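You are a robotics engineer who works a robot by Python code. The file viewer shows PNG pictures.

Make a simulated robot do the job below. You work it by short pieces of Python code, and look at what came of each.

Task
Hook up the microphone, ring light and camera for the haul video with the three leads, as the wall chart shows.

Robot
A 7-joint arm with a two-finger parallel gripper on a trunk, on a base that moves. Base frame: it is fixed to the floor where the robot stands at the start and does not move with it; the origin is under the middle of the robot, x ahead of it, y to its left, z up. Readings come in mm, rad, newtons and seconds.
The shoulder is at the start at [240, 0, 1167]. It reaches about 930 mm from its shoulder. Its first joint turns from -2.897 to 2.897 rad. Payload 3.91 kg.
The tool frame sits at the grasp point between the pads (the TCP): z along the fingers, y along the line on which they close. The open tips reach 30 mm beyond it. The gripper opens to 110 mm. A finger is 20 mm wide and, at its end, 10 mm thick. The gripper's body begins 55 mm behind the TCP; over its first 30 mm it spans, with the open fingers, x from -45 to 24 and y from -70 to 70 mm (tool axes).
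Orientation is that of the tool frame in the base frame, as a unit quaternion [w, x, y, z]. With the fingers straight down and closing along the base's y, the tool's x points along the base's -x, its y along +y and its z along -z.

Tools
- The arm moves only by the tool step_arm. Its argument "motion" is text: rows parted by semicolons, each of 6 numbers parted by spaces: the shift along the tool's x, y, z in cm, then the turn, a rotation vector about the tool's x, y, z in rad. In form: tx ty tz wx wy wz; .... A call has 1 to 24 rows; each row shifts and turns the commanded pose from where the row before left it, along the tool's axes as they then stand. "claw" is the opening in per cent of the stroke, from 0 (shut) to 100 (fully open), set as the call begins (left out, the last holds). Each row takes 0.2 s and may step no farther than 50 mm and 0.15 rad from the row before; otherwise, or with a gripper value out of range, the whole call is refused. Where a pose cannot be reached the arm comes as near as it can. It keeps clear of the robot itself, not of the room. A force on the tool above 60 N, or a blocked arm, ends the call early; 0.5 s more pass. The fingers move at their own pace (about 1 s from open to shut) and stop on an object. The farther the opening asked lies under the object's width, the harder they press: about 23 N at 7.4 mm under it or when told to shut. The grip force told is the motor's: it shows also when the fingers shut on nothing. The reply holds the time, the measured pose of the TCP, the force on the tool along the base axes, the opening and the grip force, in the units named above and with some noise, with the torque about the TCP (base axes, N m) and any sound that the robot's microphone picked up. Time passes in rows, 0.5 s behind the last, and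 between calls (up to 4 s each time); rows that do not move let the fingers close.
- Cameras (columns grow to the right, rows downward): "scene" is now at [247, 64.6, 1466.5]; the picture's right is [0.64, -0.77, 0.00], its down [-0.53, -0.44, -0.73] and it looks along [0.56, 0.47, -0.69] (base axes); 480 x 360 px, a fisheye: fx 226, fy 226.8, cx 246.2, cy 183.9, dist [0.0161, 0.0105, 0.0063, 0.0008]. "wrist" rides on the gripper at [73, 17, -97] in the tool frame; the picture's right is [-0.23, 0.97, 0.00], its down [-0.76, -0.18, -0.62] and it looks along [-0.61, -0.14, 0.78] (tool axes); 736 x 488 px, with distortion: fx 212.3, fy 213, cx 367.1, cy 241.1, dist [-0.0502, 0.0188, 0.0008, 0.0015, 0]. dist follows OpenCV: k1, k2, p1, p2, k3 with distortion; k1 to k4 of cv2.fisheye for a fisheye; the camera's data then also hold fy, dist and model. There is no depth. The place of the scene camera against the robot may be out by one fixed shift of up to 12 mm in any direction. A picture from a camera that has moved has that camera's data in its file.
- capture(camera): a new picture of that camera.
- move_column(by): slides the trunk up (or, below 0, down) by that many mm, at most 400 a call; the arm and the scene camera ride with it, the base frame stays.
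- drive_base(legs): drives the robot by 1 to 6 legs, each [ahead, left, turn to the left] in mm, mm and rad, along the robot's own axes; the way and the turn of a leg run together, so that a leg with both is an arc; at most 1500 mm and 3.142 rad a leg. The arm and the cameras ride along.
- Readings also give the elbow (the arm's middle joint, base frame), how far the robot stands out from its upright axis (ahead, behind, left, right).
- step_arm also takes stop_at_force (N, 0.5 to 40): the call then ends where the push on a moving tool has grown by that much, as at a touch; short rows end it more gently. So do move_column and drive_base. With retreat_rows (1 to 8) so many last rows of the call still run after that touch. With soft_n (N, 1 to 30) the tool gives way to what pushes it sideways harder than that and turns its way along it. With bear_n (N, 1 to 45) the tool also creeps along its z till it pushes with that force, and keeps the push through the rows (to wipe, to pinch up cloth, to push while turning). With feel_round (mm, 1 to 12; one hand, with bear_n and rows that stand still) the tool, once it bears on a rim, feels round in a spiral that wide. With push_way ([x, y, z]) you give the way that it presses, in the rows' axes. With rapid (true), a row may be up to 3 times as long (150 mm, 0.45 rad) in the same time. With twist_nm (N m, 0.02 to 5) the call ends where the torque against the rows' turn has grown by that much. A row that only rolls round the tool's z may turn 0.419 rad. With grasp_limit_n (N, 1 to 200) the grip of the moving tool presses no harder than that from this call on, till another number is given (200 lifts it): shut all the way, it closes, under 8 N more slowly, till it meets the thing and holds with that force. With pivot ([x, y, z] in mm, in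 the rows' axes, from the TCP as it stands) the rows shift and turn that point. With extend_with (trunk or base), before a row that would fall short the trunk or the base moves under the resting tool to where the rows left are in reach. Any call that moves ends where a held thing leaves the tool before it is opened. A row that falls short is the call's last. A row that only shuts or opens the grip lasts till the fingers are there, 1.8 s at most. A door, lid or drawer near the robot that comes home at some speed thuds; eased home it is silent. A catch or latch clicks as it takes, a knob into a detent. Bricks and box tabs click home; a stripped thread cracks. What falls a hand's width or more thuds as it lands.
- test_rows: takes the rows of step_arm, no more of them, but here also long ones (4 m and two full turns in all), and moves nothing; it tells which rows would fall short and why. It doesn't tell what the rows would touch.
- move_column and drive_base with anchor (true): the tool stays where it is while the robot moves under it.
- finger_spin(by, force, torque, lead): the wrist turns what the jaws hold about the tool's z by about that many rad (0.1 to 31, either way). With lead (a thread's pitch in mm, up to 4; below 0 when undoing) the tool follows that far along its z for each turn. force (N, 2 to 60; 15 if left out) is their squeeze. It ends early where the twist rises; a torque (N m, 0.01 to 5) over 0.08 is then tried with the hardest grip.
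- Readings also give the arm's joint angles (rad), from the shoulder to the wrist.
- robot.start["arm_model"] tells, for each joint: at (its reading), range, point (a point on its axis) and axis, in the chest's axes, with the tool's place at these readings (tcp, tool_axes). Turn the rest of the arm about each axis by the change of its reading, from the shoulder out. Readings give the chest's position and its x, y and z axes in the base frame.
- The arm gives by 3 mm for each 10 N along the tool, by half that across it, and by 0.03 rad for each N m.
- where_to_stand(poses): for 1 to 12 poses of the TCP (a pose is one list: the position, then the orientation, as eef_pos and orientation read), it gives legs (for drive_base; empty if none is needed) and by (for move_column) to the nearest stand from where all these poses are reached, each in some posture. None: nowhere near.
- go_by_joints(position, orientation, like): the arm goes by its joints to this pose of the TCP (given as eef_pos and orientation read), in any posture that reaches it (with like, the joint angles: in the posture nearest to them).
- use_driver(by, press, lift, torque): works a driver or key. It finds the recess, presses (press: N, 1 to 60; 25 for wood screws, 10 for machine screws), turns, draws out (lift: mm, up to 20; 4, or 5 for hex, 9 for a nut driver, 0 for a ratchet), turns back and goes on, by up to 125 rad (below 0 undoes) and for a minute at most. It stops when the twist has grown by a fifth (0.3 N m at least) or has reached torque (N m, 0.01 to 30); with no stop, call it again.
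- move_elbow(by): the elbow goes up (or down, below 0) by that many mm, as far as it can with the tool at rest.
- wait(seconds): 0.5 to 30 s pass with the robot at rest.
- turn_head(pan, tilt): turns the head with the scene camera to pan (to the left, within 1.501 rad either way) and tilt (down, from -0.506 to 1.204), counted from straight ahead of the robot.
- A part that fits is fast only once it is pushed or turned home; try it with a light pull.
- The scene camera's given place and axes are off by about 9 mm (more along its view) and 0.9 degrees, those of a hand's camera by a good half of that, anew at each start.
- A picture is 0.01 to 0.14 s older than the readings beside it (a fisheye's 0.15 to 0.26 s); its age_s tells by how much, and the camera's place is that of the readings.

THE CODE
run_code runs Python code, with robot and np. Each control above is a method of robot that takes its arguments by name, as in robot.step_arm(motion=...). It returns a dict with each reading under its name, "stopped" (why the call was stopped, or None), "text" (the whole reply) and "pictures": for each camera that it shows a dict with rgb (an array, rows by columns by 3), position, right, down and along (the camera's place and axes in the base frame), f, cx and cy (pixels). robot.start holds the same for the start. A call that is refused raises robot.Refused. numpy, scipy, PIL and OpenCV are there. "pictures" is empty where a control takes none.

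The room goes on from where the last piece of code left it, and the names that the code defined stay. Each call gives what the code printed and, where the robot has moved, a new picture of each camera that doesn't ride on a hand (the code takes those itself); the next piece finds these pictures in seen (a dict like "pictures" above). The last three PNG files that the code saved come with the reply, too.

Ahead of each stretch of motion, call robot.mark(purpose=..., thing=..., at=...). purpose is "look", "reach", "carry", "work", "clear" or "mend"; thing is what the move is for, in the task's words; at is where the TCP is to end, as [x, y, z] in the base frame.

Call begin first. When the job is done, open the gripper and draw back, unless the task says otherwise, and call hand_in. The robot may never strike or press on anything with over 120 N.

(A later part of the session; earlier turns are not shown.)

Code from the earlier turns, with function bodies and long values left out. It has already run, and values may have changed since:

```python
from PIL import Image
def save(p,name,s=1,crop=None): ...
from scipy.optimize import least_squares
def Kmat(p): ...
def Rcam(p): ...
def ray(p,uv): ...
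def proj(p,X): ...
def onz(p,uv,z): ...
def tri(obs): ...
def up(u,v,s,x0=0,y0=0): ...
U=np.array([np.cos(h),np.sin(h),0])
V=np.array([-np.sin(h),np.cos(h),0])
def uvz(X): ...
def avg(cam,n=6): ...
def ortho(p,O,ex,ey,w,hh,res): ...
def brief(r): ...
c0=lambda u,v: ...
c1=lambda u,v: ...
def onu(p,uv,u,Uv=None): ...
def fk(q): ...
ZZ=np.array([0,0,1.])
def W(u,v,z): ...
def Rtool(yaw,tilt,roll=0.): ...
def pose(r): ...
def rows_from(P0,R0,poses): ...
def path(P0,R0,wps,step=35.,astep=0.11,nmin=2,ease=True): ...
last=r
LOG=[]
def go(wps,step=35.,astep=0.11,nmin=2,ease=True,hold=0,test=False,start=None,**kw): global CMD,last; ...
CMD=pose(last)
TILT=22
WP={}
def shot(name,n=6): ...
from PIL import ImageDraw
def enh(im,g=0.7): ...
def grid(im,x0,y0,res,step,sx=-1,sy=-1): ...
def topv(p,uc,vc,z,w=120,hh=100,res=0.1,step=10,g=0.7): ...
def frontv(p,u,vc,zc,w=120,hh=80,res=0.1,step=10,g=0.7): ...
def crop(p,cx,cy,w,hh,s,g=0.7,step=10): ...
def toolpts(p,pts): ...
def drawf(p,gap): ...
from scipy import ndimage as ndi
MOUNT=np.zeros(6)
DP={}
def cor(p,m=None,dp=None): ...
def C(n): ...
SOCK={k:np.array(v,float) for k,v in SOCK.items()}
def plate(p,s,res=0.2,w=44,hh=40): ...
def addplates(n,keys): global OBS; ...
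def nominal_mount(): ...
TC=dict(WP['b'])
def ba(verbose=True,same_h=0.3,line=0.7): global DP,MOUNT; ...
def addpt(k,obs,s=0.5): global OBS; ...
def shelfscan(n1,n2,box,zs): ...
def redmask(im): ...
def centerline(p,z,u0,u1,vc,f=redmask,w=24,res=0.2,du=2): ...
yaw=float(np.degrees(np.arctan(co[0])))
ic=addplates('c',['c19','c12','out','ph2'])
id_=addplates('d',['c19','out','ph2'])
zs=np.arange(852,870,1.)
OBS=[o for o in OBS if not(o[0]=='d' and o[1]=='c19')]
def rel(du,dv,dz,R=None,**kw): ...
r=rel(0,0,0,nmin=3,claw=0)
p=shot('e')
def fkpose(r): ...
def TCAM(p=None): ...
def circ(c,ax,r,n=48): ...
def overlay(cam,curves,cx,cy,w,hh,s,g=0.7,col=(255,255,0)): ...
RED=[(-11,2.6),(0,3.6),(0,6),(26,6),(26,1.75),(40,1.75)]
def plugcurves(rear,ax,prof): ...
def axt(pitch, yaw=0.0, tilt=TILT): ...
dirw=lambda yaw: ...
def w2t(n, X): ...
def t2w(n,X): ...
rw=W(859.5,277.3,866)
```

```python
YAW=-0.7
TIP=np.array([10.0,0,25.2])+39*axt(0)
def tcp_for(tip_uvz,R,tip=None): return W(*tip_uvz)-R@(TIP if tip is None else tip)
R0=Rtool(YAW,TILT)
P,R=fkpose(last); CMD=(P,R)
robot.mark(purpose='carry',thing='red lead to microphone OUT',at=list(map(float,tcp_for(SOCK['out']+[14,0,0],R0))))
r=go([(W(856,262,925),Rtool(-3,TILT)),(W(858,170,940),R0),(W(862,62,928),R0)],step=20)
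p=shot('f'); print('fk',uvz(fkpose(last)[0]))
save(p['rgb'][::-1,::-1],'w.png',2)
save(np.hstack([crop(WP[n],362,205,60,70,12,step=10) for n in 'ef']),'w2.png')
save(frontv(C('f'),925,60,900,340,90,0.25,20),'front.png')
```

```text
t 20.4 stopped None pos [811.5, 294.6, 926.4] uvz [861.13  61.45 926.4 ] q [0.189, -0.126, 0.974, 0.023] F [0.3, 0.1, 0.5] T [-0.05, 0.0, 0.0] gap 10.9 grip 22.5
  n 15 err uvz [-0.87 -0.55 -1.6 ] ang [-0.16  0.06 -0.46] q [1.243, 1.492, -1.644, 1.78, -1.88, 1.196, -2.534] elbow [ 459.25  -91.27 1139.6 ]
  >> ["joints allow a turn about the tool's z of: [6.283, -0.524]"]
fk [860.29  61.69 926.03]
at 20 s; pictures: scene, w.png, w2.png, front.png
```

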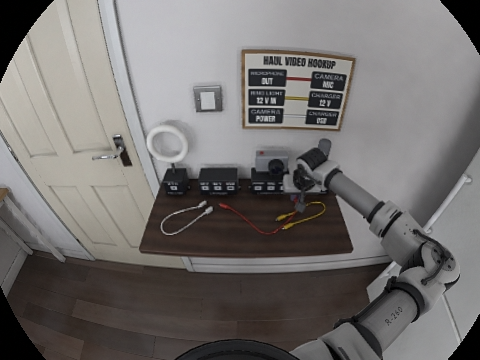

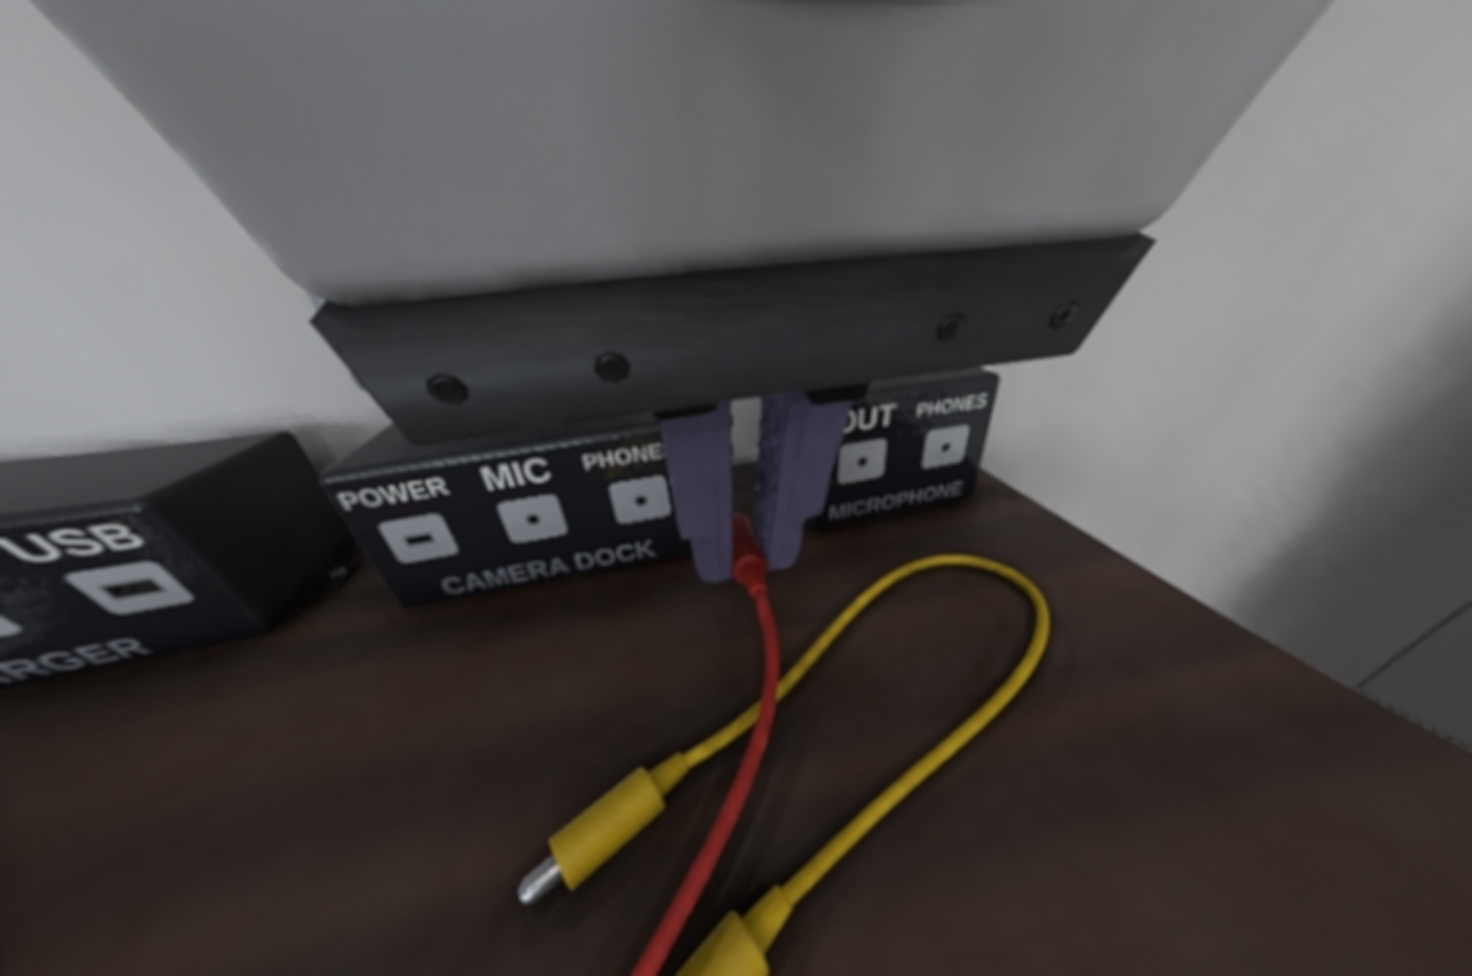

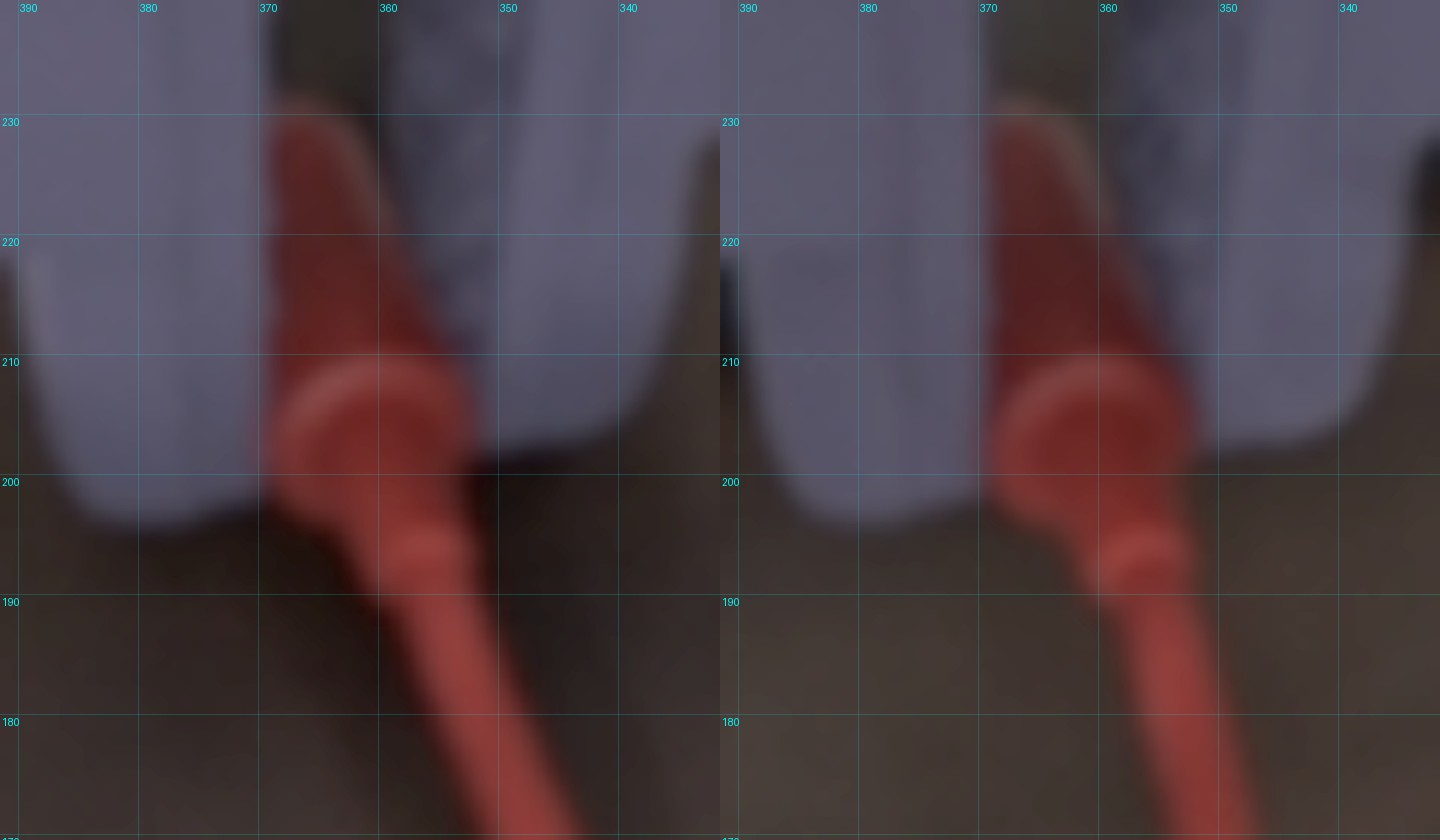

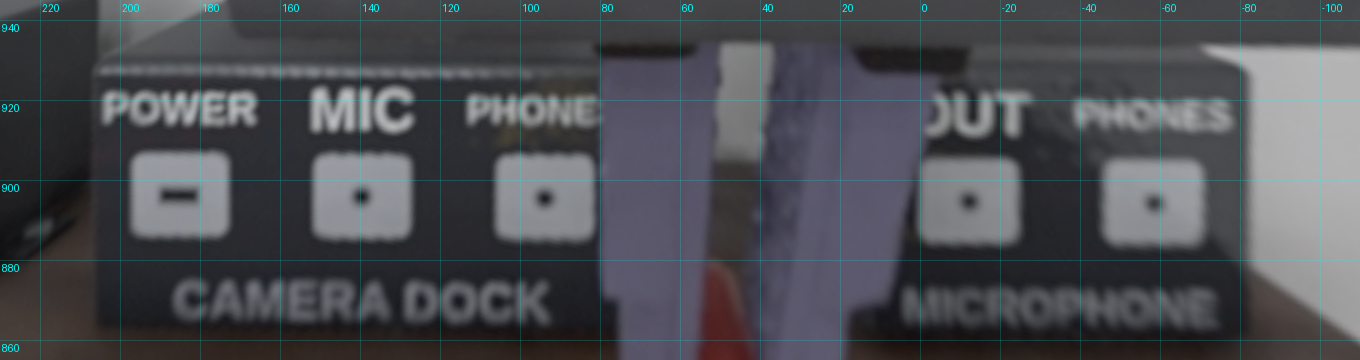

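```python
from scipy.special import erf
def platefit(p,s,slot=None,res=0.3,w=36,hh=30,maskf=None,keep=None):
    q=dict(p,rgb=p['raw'].astype(np.float32))
    im=ortho(q,W(s[0],s[1]+w/2,s[2]+hh/2),-V,-ZZ,w,hh,res); g=im.mean(2)
    H_,W_=g.shape; yy,xx=np.mgrid[:H_,:W_]; x=(xx+.5)*res-w/2; y=(yy+.5)*res-hh/2
    pur=((im[...,2]-im[...,1])/(g+5)>0.12)&(g>55)&(im[...,0]>=im[...,1]-1); col=(im[...,0]-im[...,2])>14
    ok=~ndi.binary_dilation(ndi.binary_opening(pur|col,iterations=2),iterations=5)&(y>-13)
    if keep is not None: ok&=keep(x,y)
    def model(a):
        cx,cy,hw,hv,b,lo,hi,hx,hy,hr,gx,gy,dk=a
        dx=abs(x-cx)-(hw-2);dy=abs(y-cy)-(hv-2)
        d=np.hypot(np.maximum(dx,0),np.maximum(dy,0))+np.minimum(np.maximum(dx,dy),0)-2
        m=.5*(1-erf(d/b/1.414))
        if slot: 
            ex=abs(x-cx-hx)-slot[0]/2*hr/2;ey=abs(y-cy-hy)-slot[1]/2; dh=np.hypot(np.maximum(ex,0),np.maximum(ey,0))+np.minimum(np.maximum(ex,ey),0)
        else: dh=np.hypot(x-cx-hx,y-cy-hy)-hr
        mh=.5*(1-erf(dh/b/1.414))
        return lo+(hi+gx*x+gy*y-lo)*m*(1-dk*mh)
    a0=np.array([0,0,12.1,10.3,.7,np.percentile(g,10),np.percentile(g,80),0,0.3,2.,0,0,1.])
    f=lambda a: np.r_[(model(a)-g)[ok]/6,(a[2]-12.1)*20,(a[3]-10.3)*20,a[7]*10,(a[8]-.3)*10,(a[12]-1)*10,(a[9]-2.2)*2]
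    o=least_squares(f,a0,loss='soft_l1'); a=o.x
    vis=np.clip(im,0,255).astype(np.uint8); vis[~ok]//=2
    return dict(c=np.array([s[0],s[1]-a[0],s[2]-a[1]]),hole=np.array([s[0],s[1]-a[0]-a[7],s[2]-a[1]-a[8]]),size=(2*a[2],2*a[3],2*a[9]),im=vis,rms=np.sqrt(np.mean(o.fun**2))*6,ok=ok.mean())
SLOT=dict(usb=(12.5,4.8),pwr=(9,3.2))
def addplates(n,keys,sig=0.2,show=True):
    global OBS
    p=C(n); ims=[]
    for k in keys:
        o=platefit(p,SOCK[k],SLOT.get(k)); o=platefit(p,o['c'],SLOT.get(k))
        if show: print(n,k,o['c'],'d',(o['c']-SOCK[k])[1:],'hole-c',(o['hole']-o['c'])[1:],np.round(o['size'],1),'rms %.1f ok %.2f'%(o['rms'],o['ok']))
        OBS=[x for x in OBS if not(x[0]==n and x[1]==k)]
        OBS.append((n,k,proj(p,W(*o['c'])),sig)); ims.append(o['im'])
    return np.hstack(ims)
SOCK['pwr']=np.array([926.3,185.5,895.5])
addplates('a',['ring','c19','usb','ph','out','ph2']); addplates('b',['ring','c19','c12','mic','ph','out','ph2']);addplates('c',['c19','c12','out','ph2']);addplates('d',['out','ph2'])
save(addplates('f',['usb','pwr','mic','ph','out','ph2']),'pl.png',2)
OBS=[o for o in OBS if o[1] in SOCK]
ba()
p=WP['f'];P,R=fkpose(last); print(uvz(p['position']-R@TC['position']),uvz(t2w('f',[0,0,0])))
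print('plug rear in tool, from e:',w2t('e',rw))
```

```text
a ring [929.59 496.35 895.1 ] d [-0.05 -0.1 ] hole-c [ 0.37 -0.17] [24.6 21.2  5.9] rms 4.4 ok 0.93
a c19 [928.29 376.35 895.03] d [-0.01 -0.16] hole-c [ 0.34 -0.29] [24.7 21.3  5.9] rms 4.8 ok 0.93
a usb [927.29 284.21 895.02] d [-0.08 -0.15] hole-c [-0.04 -0.21] [24.8 21.4  4. ] rms 4.3 ok 0.93
a ph [925.32  94.51 895.06] d [ 0.05 -0.07] hole-c [-0.31 -0.43] [25.  21.3  4.4] rms 4.7 ok 0.93
a out [924.09 -10.65 895.06] d [ 0.11 -0.27] hole-c [-0.22 -0.21] [25.4 21.1  4.7] rms 5.4 ok 0.93
a ph2 [924.05 -56.91 895.01] d [ 0.   -0.08] hole-c [-0.38 -0.7 ] [25.  20.5  4.1] rms 9.2 ok 0.93
b ring [929.59 496.44 895.07] d [ 0.05 -0.13] hole-c [ 0.43 -0.27] [24.4 21.   6.1] rms 4.9 ok 0.93
b c19 [928.29 376.34 895.04] d [-0.03 -0.15] hole-c [ 0.32 -0.28] [24.6 21.   6. ] rms 5.0 ok 0.93
b c12 [927.82 330.26 895.05] d [ 0.01 -0.14] hole-c [ 0.01 -0.29] [24.7 21.   6.1] rms 5.9 ok 0.93
b mic [925.81 140.16 895.  ] d [-0.02 -0.17] hole-c [-0.21 -0.35] [25.2 21.1  4.3] rms 4.0 ok 0.93
b ph [925.32  94.44 894.87] d [-0.02 -0.26] hole-c [-0.36 -0.19] [25.  21.1  4.4] rms 4.6 ok 0.93
b out [924.09 -10.89 895.33] d [-0.12 -0.  ] hole-c [ 0.03 -0.75] [26.  21.2  3.6] rms 9.8 ok 0.93
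b ph2 [924.05 -56.84 894.72] d [ 0.07 -0.38] hole-c [-0.73 -0.21] [24.8 20.4  4.4] rms 6.1 ok 0.93
c c19 [928.29 376.37 895.09] d [ 0.01 -0.1 ] hole-c [ 0.27 -0.15] [24.5 20.9  6.4] rms 4.9 ok 0.93
c c12 [927.82 330.22 895.1 ] d [-0.03 -0.09] hole-c [ 0.05 -0.18] [24.7 21.   6.2] rms 5.1 ok 0.93
c out [924.09 -10.73 895.19] d [ 0.03 -0.14] hole-c [-0.47 -0.31] [24.8 20.3  4.3] rms 10.0 ok 0.93
c ph2 [924.05 -56.96 894.82] d [-0.04 -0.28] hole-c [-0.63 -0.22] [24.7 20.3  4.5] rms 4.2 ok 0.93
d out [924.09 -10.65 895.14] d [ 0.11 -0.19] hole-c [-0.48 -0.17] [24.9 20.2  4.4] rms 9.1 ok 0.93
d ph2 [924.05 -56.96 894.83] d [-0.05 -0.27] hole-c [-0.75 -0.06] [24.8 20.4  4.6] rms 4.4 ok 0.93
f usb [927.29 284.23 895.8 ] d [-0.06  0.63] hole-c [ 0.5 -0.2] [24.3 20.9  4.2] rms 5.9 ok 0.93
f pwr [926.3  185.74 895.62] d [0.24 0.12] hole-c [ 0.29 -0.23] [24.4 21.   4.1] rms 3.7 ok 0.93
f mic [925.81 139.71 895.48] d [-0.47  0.3 ] hole-c [ 0.15 -0.12] [24.5 20.9  4.3] rms 3.9 ok 0.93
f ph [925.32  93.74 895.52] d [-0.73  0.4 ] hole-c [ 0.05 -0.33] [24.5 20.9  4.2] rms 3.8 ok 0.80
f out [924.09 -11.7  895.3 ] d [-0.94 -0.03] hole-c [-0.11 -0.22] [24.7 20.8  4.1] rms 5.3 ok 0.86
f ph2 [924.05 -57.82 895.2 ] d [-0.91  0.11] hole-c [ 0.01 -0.6 ] [24.9 21.   3.7] rms 8.0 ok 0.93
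mount [ 3.07 -1.19  1.07] [ 0.05 -0.19 -0.53] sd [0.43 0.74 0.68] [0.28 0.15 0.15] tool cam [ 72.96  19.75 -96.72]
  a [-0.06 -0.11 -0.23] [ 0.03 -0.04 -0.02] rms 0.21
  b [0.02 0.15 0.14] [-0.01  0.02  0.06] rms 0.37
  c [ 0.11 -0.    0.14] [ 0.01  0.05 -0.01] rms 0.15
  d [-0.1   0.04 -0.1 ] [-0.02 -0.04 -0.01] rms 0.18
  f [ 0.05 -0.09  0.04] [ 0.   -0.01 -0.05] rms 0.22
  fingers [-0.16 -0.13 -0.52  0.03  1.82  0.79 -0.29  0.09 -0.23  0.28 -1.26 -0.68  0.25  0.58 -0.2  -0.1   0.59 -0.64  0.6  -0.14]
  c12 [927.69 330.12 895.06] [1.22 0.49 0.78]
  c19 [928.06 376.11 895.05] [1.33 0.63 0.78]
  mic [926.06 139.79 895.02] [0.89 0.55 0.74]
  out [924.59 -11.96 895.17] [1.32 1.02 0.76]
  ph [925.76  93.79 894.99] [0.97 0.62 0.74]
  ph2 [924.52 -58.24 895.  ] [1.52 1.35 0.79]
  pwr [926.46 185.82 895.06] [1.01 0.63 0.79]
  ring [929.14 495.71 895.06] [1.76 1.28 0.79]
  usb [927.22 284.06 895.11] [1.04 0.52 0.78]
[861.58  60.33 926.27] [861.56  60.64 926.04]
plug rear in tool, from e: [ 9.39 -0.41 24.77]
at 20 s; pictures: pl.png
```

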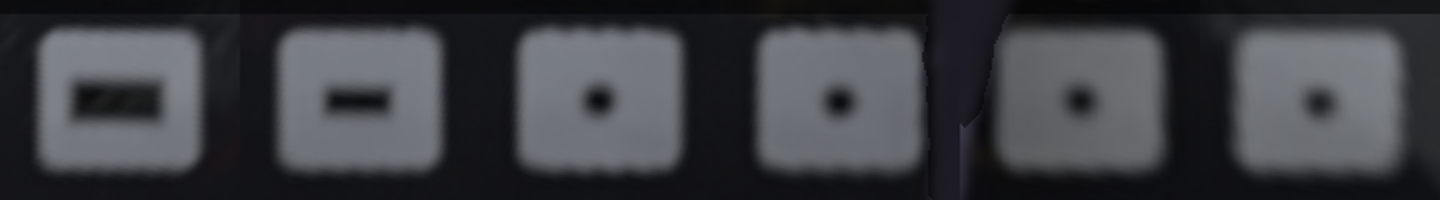

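```python
zs=np.arange(855,868,1.)
print(zs)
for n in 'abc': print(n,shelfscan(n,'f',(810,900,160,230),zs))
print('dock face bottom / top');
save(frontv(C('f'),926.3,150,895,140,90,0.1,5),'front.png')
save(np.vstack([topv(C(n),800,110,867,120,50,0.1,5) for n in 'abf']),'top.png')
```

```text
[855. 856. 857. 858. 859. 860. 861. 862. 863. 864. 865. 866. 867.]
a [0.48 0.49 0.5  0.51 0.5  0.49 0.46 0.43 0.39 0.36 0.32 0.29 0.26]
b [0.42 0.43 0.44 0.45 0.45 0.44 0.42 0.39 0.36 0.34 0.32 0.29 0.28]
c [0.3  0.3  0.31 0.31 0.31 0.29 0.27 0.25 0.23 0.19 0.15 0.11 0.09]
dock face bottom / top
at 20 s; pictures: front.png, top.png
```

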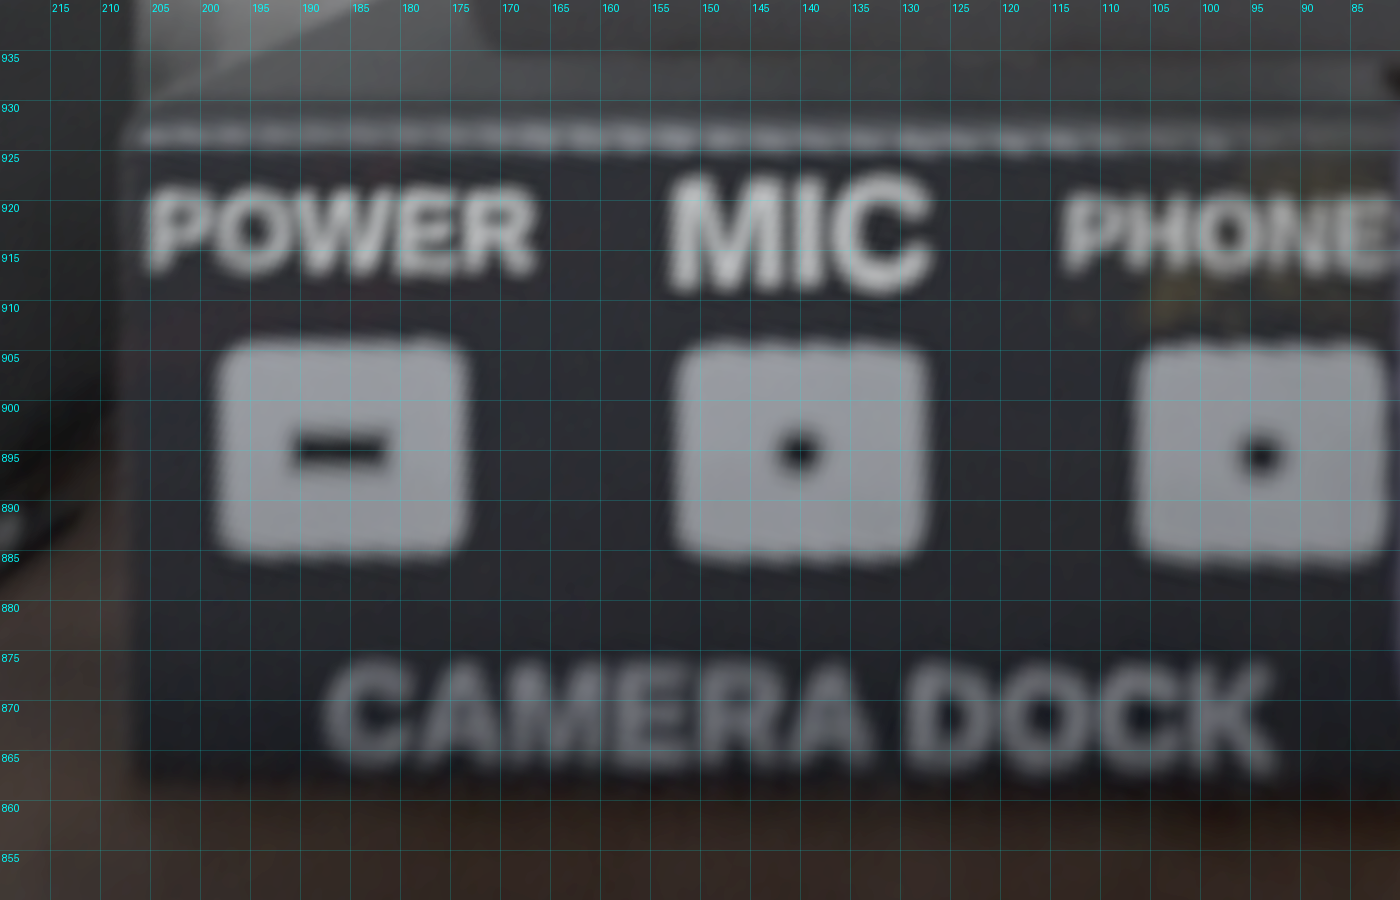

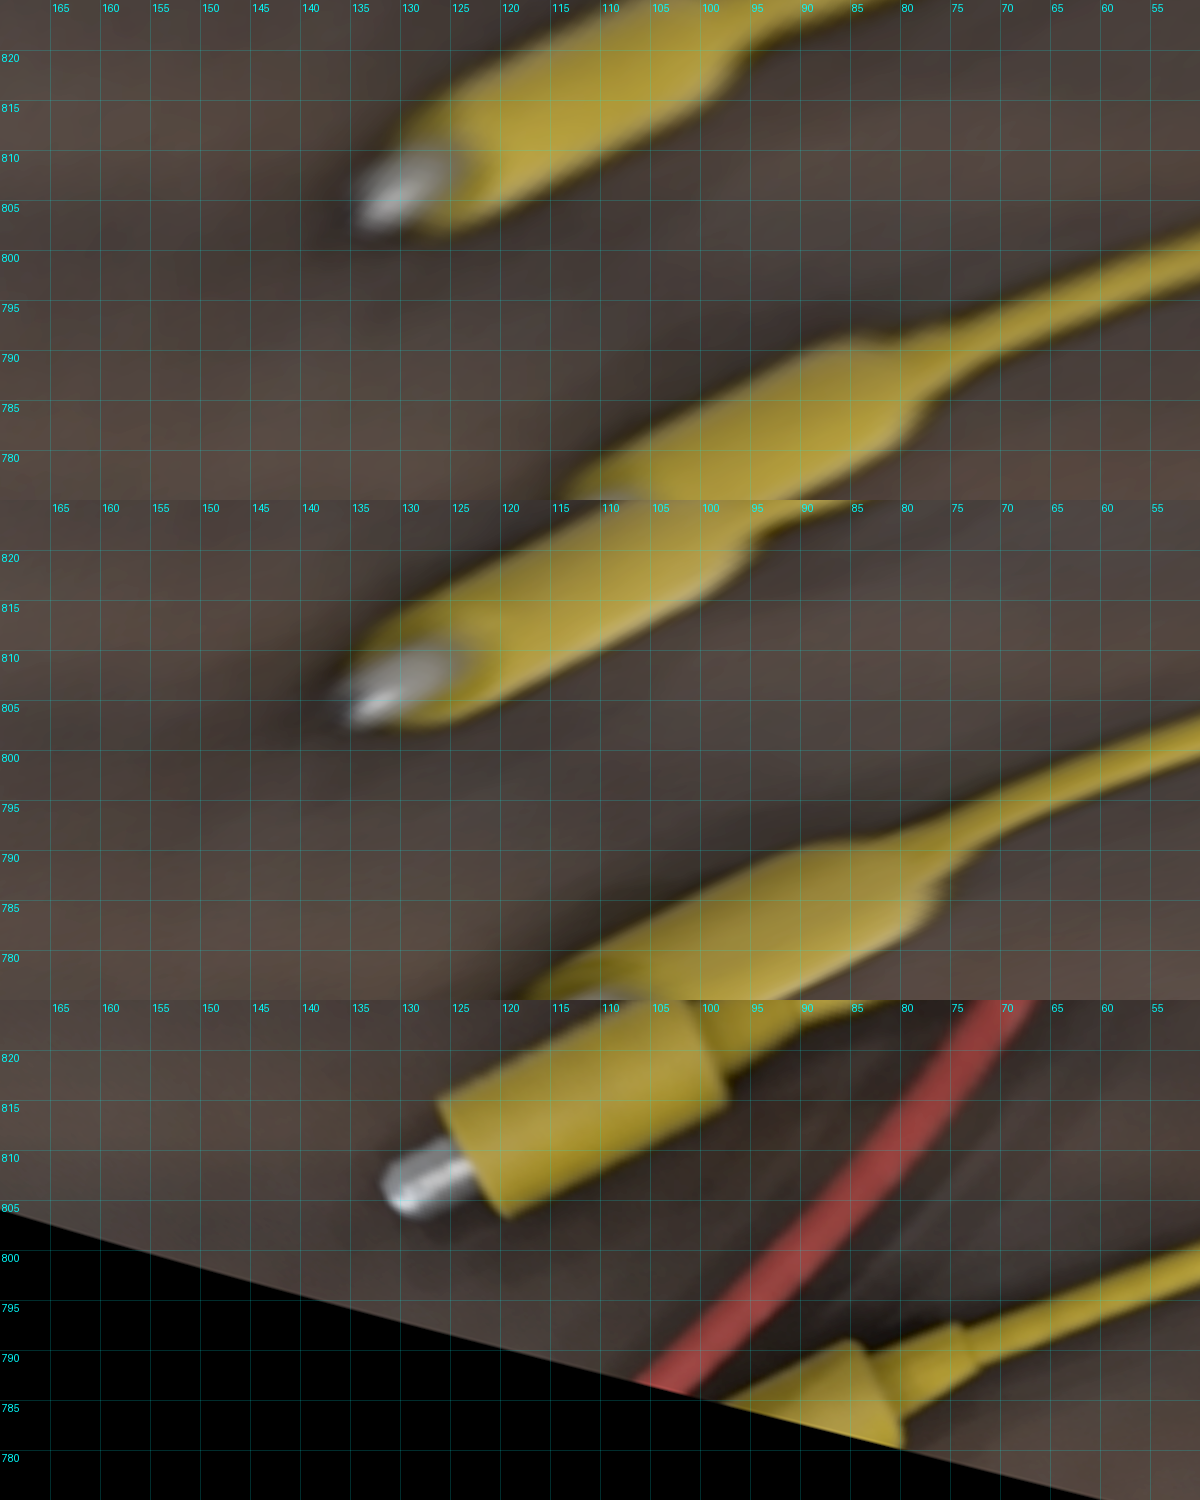

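```python
ZS=860.7
def campose(n):
    c=C(n); t=TCAM(); R=Rcam(c)@Rcam(t).T; return c['position']-R@t['position'],R
TIP=np.array([10.5,0,24.3])+38*axt(0)
YAW=-0.5; R0=Rtool(YAW,TILT)
CMD=campose('f')
r=go([(tcp_for(SOCK['out']+[-8,0,0],R0),R0)],step=18)
p=shot('g'); print('fk',uvz(fkpose(last)[0]),'cam',uvz(campose('g')[0]))
save(p['rgb'][::-1,::-1],'w.png',2)
save(frontv(C('g'),925,40,895,340,90,0.25,10),'front.png')
print('tip',uvz(t2w('g',TIP))-SOCK['out'])
```

```text
t 22.2 stopped None pos [849.0, 229.5, 920.6] uvz [879.4  -11.43 920.6 ] q [0.188, -0.13, 0.973, 0.024] F [-1.0, 0.6, -0.5] T [0.01, 0.01, -0.04] gap 10.9 grip 22.5
  n 6 err uvz [ 0.18  0.21 -1.04] ang [-0.12  0.15 -0.18] q [1.26, 1.485, -1.637, 1.588, -1.796, 1.148, -2.766] elbow [ 450.35  -94.77 1139.6 ]
  >> ["joints allow a turn about the tool's z of: [6.283, -0.175]"]
fk [879.34 -10.59 920.47] cam [880.31 -11.18 921.54]
tip [-6.95  0.38 -0.15]
at 22 s; pictures: scene, w.png, front.png
```

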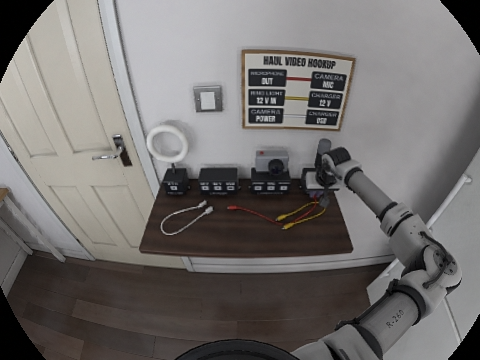

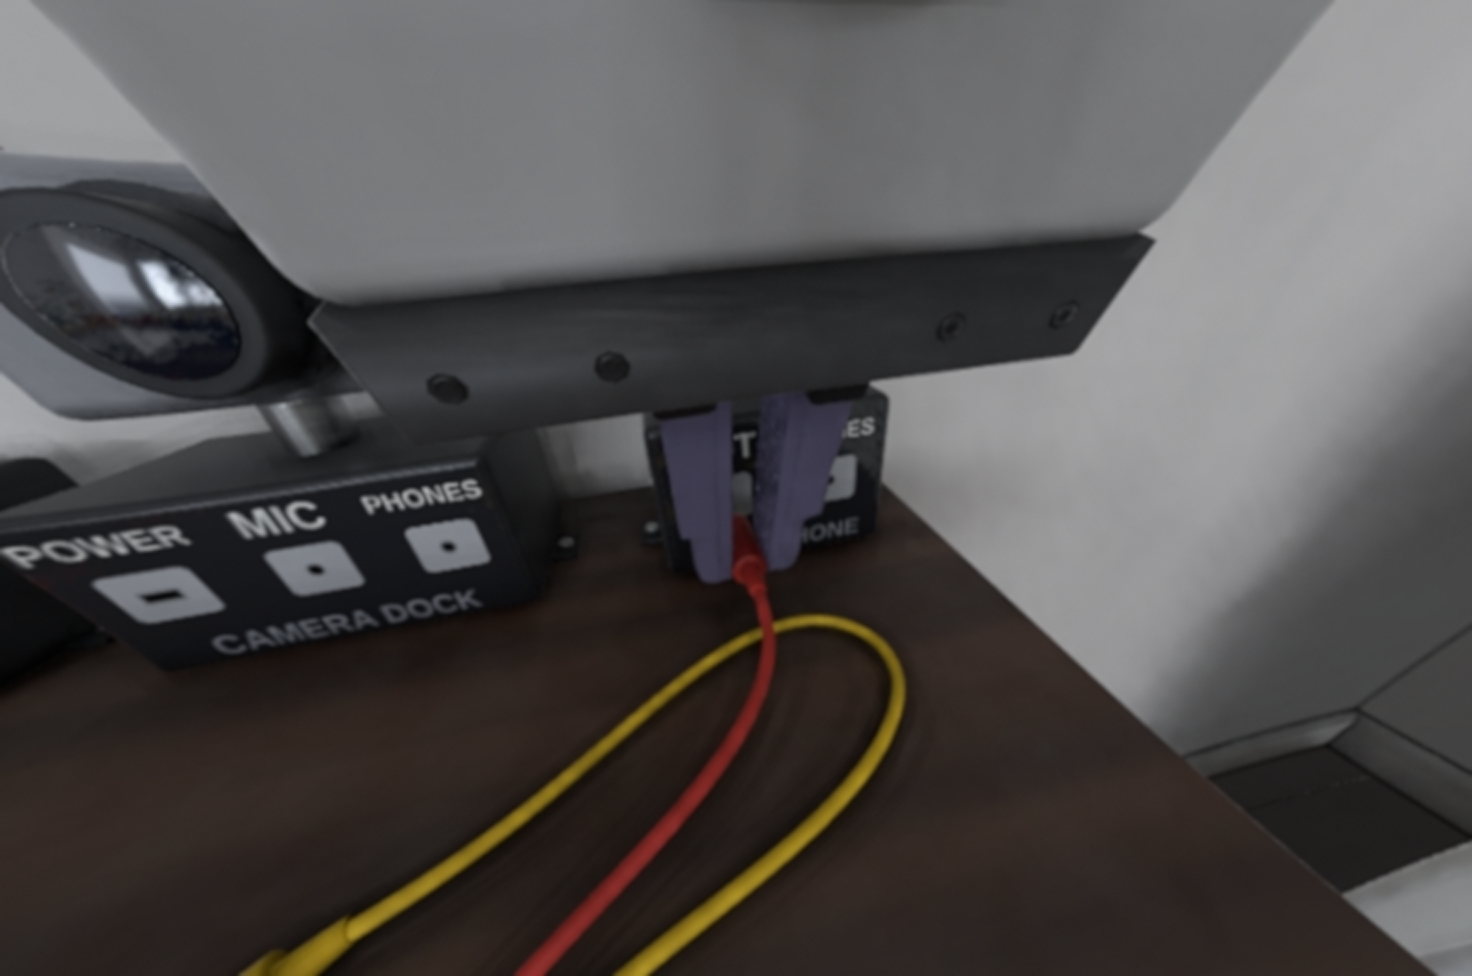

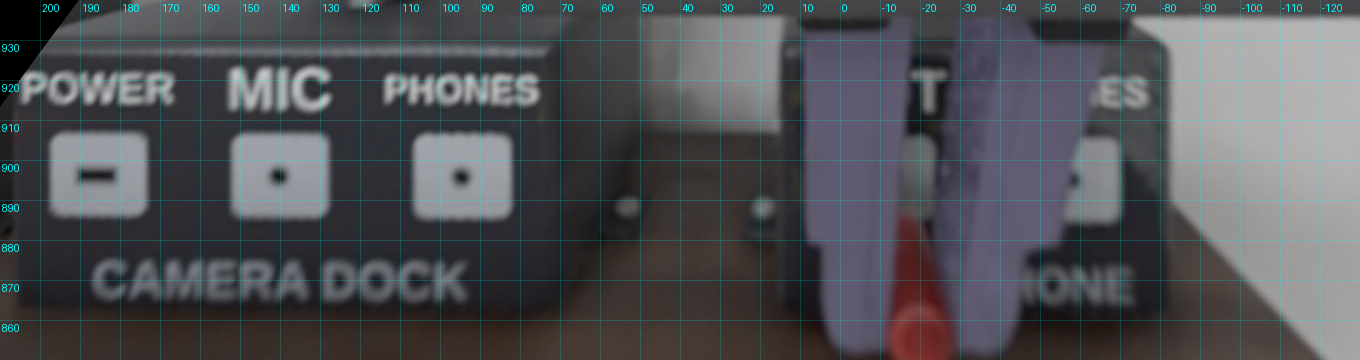

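```python
im=addplates('g',['pwr','mic','ph'])
def addpartial(n,k,keep,sig=0.3):
    global OBS
    p=C(n); o=platefit(p,SOCK[k],SLOT.get(k),keep=keep); print(n,k,'partial d',(o['c']-SOCK[k])[1:],np.round(o['size'],1),o['rms'])
    OBS=[x for x in OBS if not(x[0]==n and x[1]==k)]; OBS.append((n,k,proj(p,W(*o['c'])),sig)); return o['im']
im2=addpartial('g','ph2',lambda x,y:x>3.5)
ba()
print('tip',uvz(t2w('g',TIP))-SOCK['out'], 'axis',uvz(campose('g')[1]@axt(0)))
save(frontv(C('g'),924.6,-35,895,100,60,0.08,5),'front.png')
```

```text
g pwr [926.46 187.07 895.48] d [1.25 0.42] hole-c [ 0.52 -0.22] [24.3 20.8  4.2] rms 4.0 ok 0.93
g mic [926.06 140.87 895.5 ] d [1.08 0.48] hole-c [ 0.34 -0.2 ] [24.3 20.9  4.2] rms 3.7 ok 0.93
g ph [925.76  94.77 895.46] d [0.98 0.47] hole-c [ 0.29 -0.23] [24.4 21.   4.3] rms 4.0 ok 0.93
g ph2 partial d [0.64 0.43] [24.2 20.8  4.6] 8.952394784850547
mount [ 3.12 -1.28  1.07] [ 0.02 -0.21 -0.55] sd [0.38 0.73 0.68] [0.28 0.13 0.13] tool cam [ 73.02  19.81 -96.66]
  a [-0.05 -0.15 -0.16] [ 0.04 -0.04 -0.02] rms 0.2
  b [-0.02  0.18  0.11] [-0.02  0.03  0.06] rms 0.39
  c [0.12 0.07 0.11] [-0.    0.05  0.  ] rms 0.15
  d [-0.1   0.07 -0.11] [-0.02 -0.04 -0.01] rms 0.19
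  f [ 0.27 -0.05 -0.19] [-0.    0.02 -0.05] rms 0.24
  g [-0.19 -0.12  0.25] [ 0.02 -0.05 -0.01] rms 0.09
  fingers [-0.15 -0.11 -0.53  0.02  1.82  0.77 -0.28  0.12 -0.22  0.3  -1.26 -0.7   0.25  0.55 -0.21 -0.09  0.58 -0.65  0.59 -0.15]
  c12 [927.2  330.03 895.39] [1.12 0.47 0.71]
  c19 [927.54 375.88 895.38] [1.21 0.59 0.71]
  mic [925.7  140.07 895.36] [0.74 0.46 0.67]
  out [924.33 -11.52 895.51] [1.04 0.69 0.69]
  ph [925.42  94.15 895.34] [0.77 0.46 0.66]
  ph2 [924.28 -57.78 895.34] [1.18 0.84 0.71]
  pwr [926.06 185.99 895.38] [0.85 0.57 0.71]
  ring [928.54 495.08 895.39] [1.56 1.14 0.73]
  usb [926.76 284.05 895.44] [0.94 0.5  0.71]
tip [-6.63 -0.39 -0.78] axis [ 1.   -0.01 -0.  ]
at 22 s; pictures: front.png
```

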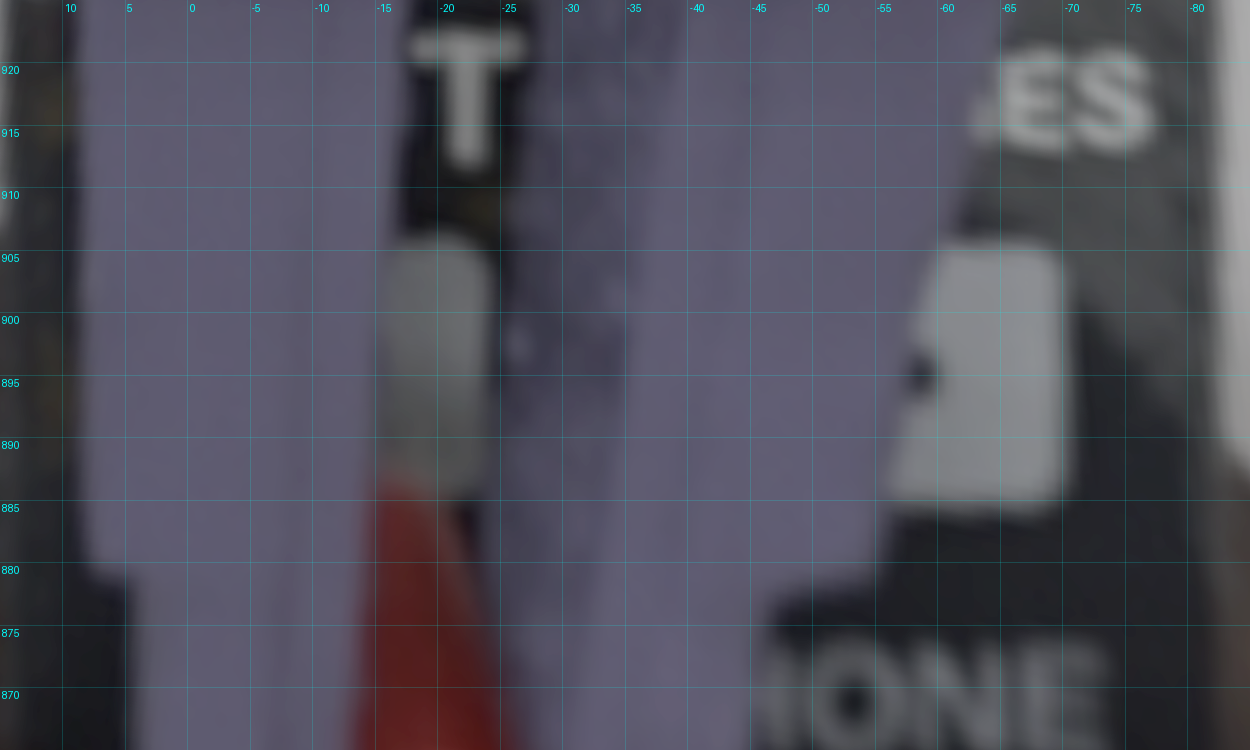

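```python
CMD=campose('g'); Pg=CMD[0].copy(); fk0=fkpose(last)[0]
D0=dirw(YAW); Rg=CMD[1]
robot.mark(purpose='work',thing='red plug into microphone OUT',at=list(map(float,Pg+D0*20)))
r=go([(Pg+D0*3+W(0,0.3,0.7),Rg),(Pg+D0*23+W(0,0.3,0.7),Rg)],step=1.3,ease=False,stop_at_force=8)
print('moved fk',uvz(fkpose(last)[0]-fk0))
p=shot('h'); print('tip',uvz(t2w('h',TIP))-SOCK['out'])
save(np.hstack([crop(WP[n],362,215,70,90,10,step=10) for n in 'gh']),'w2.png')
```

```text
t 25.5 stopped stopped in row 14: the force on the tool changed by as much as was asked; the commanded pose now lies on the row's line, as far along as the tool got pos [861.0, 234.1, 924.5] uvz [892.2  -10.28 924.5 ] q [0.191, -0.132, 0.972, 0.024] F [0.8, 0.2, 2.0] T [0.01, -0.08, -0.04] gap 10.9 grip 23.1
  n 18 err uvz [-11.18   1.09   2.54] ang [-0.16 -0.3   0.18] q [1.229, 1.489, -1.632, 1.545, -1.789, 1.145, -2.78] elbow [ 461.81  -89.19 1137.7 ]
  >> ["joints allow a turn about the tool's z of: [6.283, -0.175]", "stopped in row 14: the force on the tool changed by as much as was asked; the commanded pose now lies on the row's line, as far along as the tool got"]
moved fk [12.07 -0.54  2.79]
tip [5.94 0.61 2.07]
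at 25 s; pictures: scene, w2.png
```

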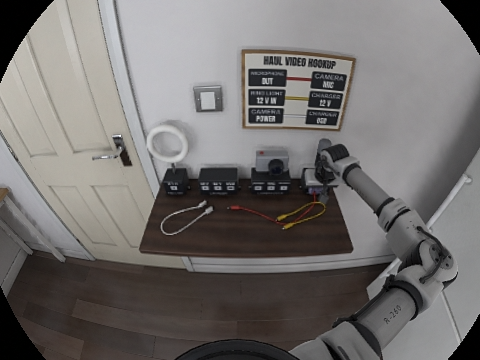

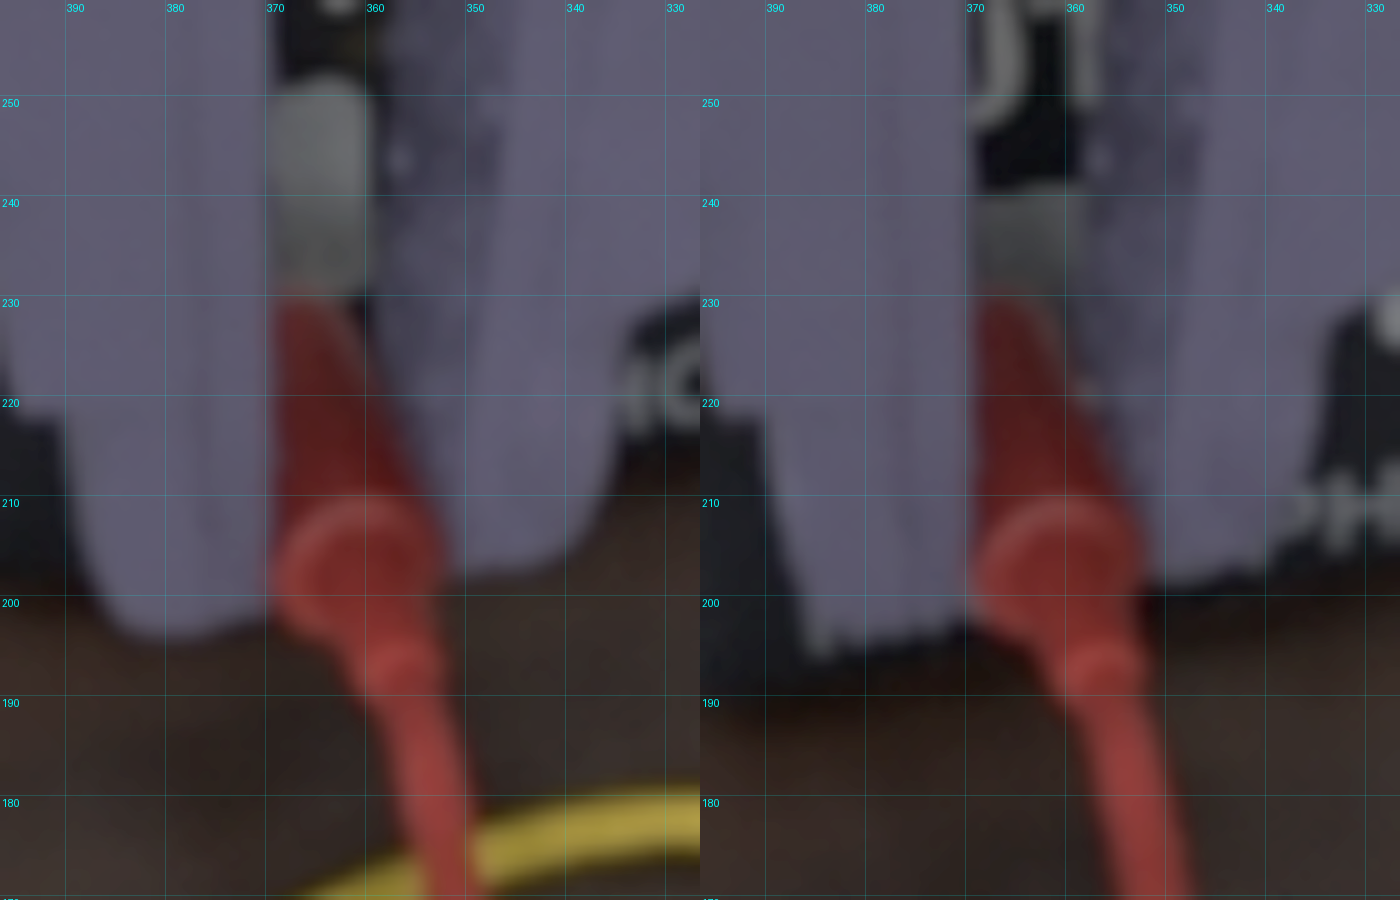

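```python
addplates('h',['mic','ph']); ba(False)
print('tip',uvz(t2w('h',TIP))-SOCK['out'], DP['h'])
def platecurve(k,du=0):
    s=SOCK[k]; return [np.array([W(s[0]+du,s[1]+a*12.2,s[2]+b*10.4) for a,b in [(1,1),(1,-1),(-1,-1),(-1,1),(1,1)]]),circ(W(*s),U,2.1)]
def heldcurves(n,rear,ax,prof): return [t2w(n,c) for c in plugcurves(np.array(rear,float),ax,prof)]
RED=[(-11,2.6),(0,6),(26,6),(38,1.75)]
save(np.hstack([overlay(C(n),platecurve('out')+platecurve('ph2')+heldcurves(n,[10.5,0,24.3],axt(0),RED),350,222,90,80,8) for n in 'gh']),'w2.png')
save(p['rgb'][::-1,::-1],'w.png',2)
```

```text
h mic [925.7  140.15 895.79] d [0.08 0.42] hole-c [ 0.37 -0.23] [24.1 20.8  4.2] rms 3.7 ok 0.93
h ph [925.42  94.39 895.76] d [0.24 0.42] hole-c [ 0.27 -0.31] [24.2 20.7  4.2] rms 3.7 ok 0.93
tip [5.76 0.3  1.81] [-0.18 -0.11  0.    0.   -0.   -0.  ]
at 25 s; pictures: w2.png, w.png
```

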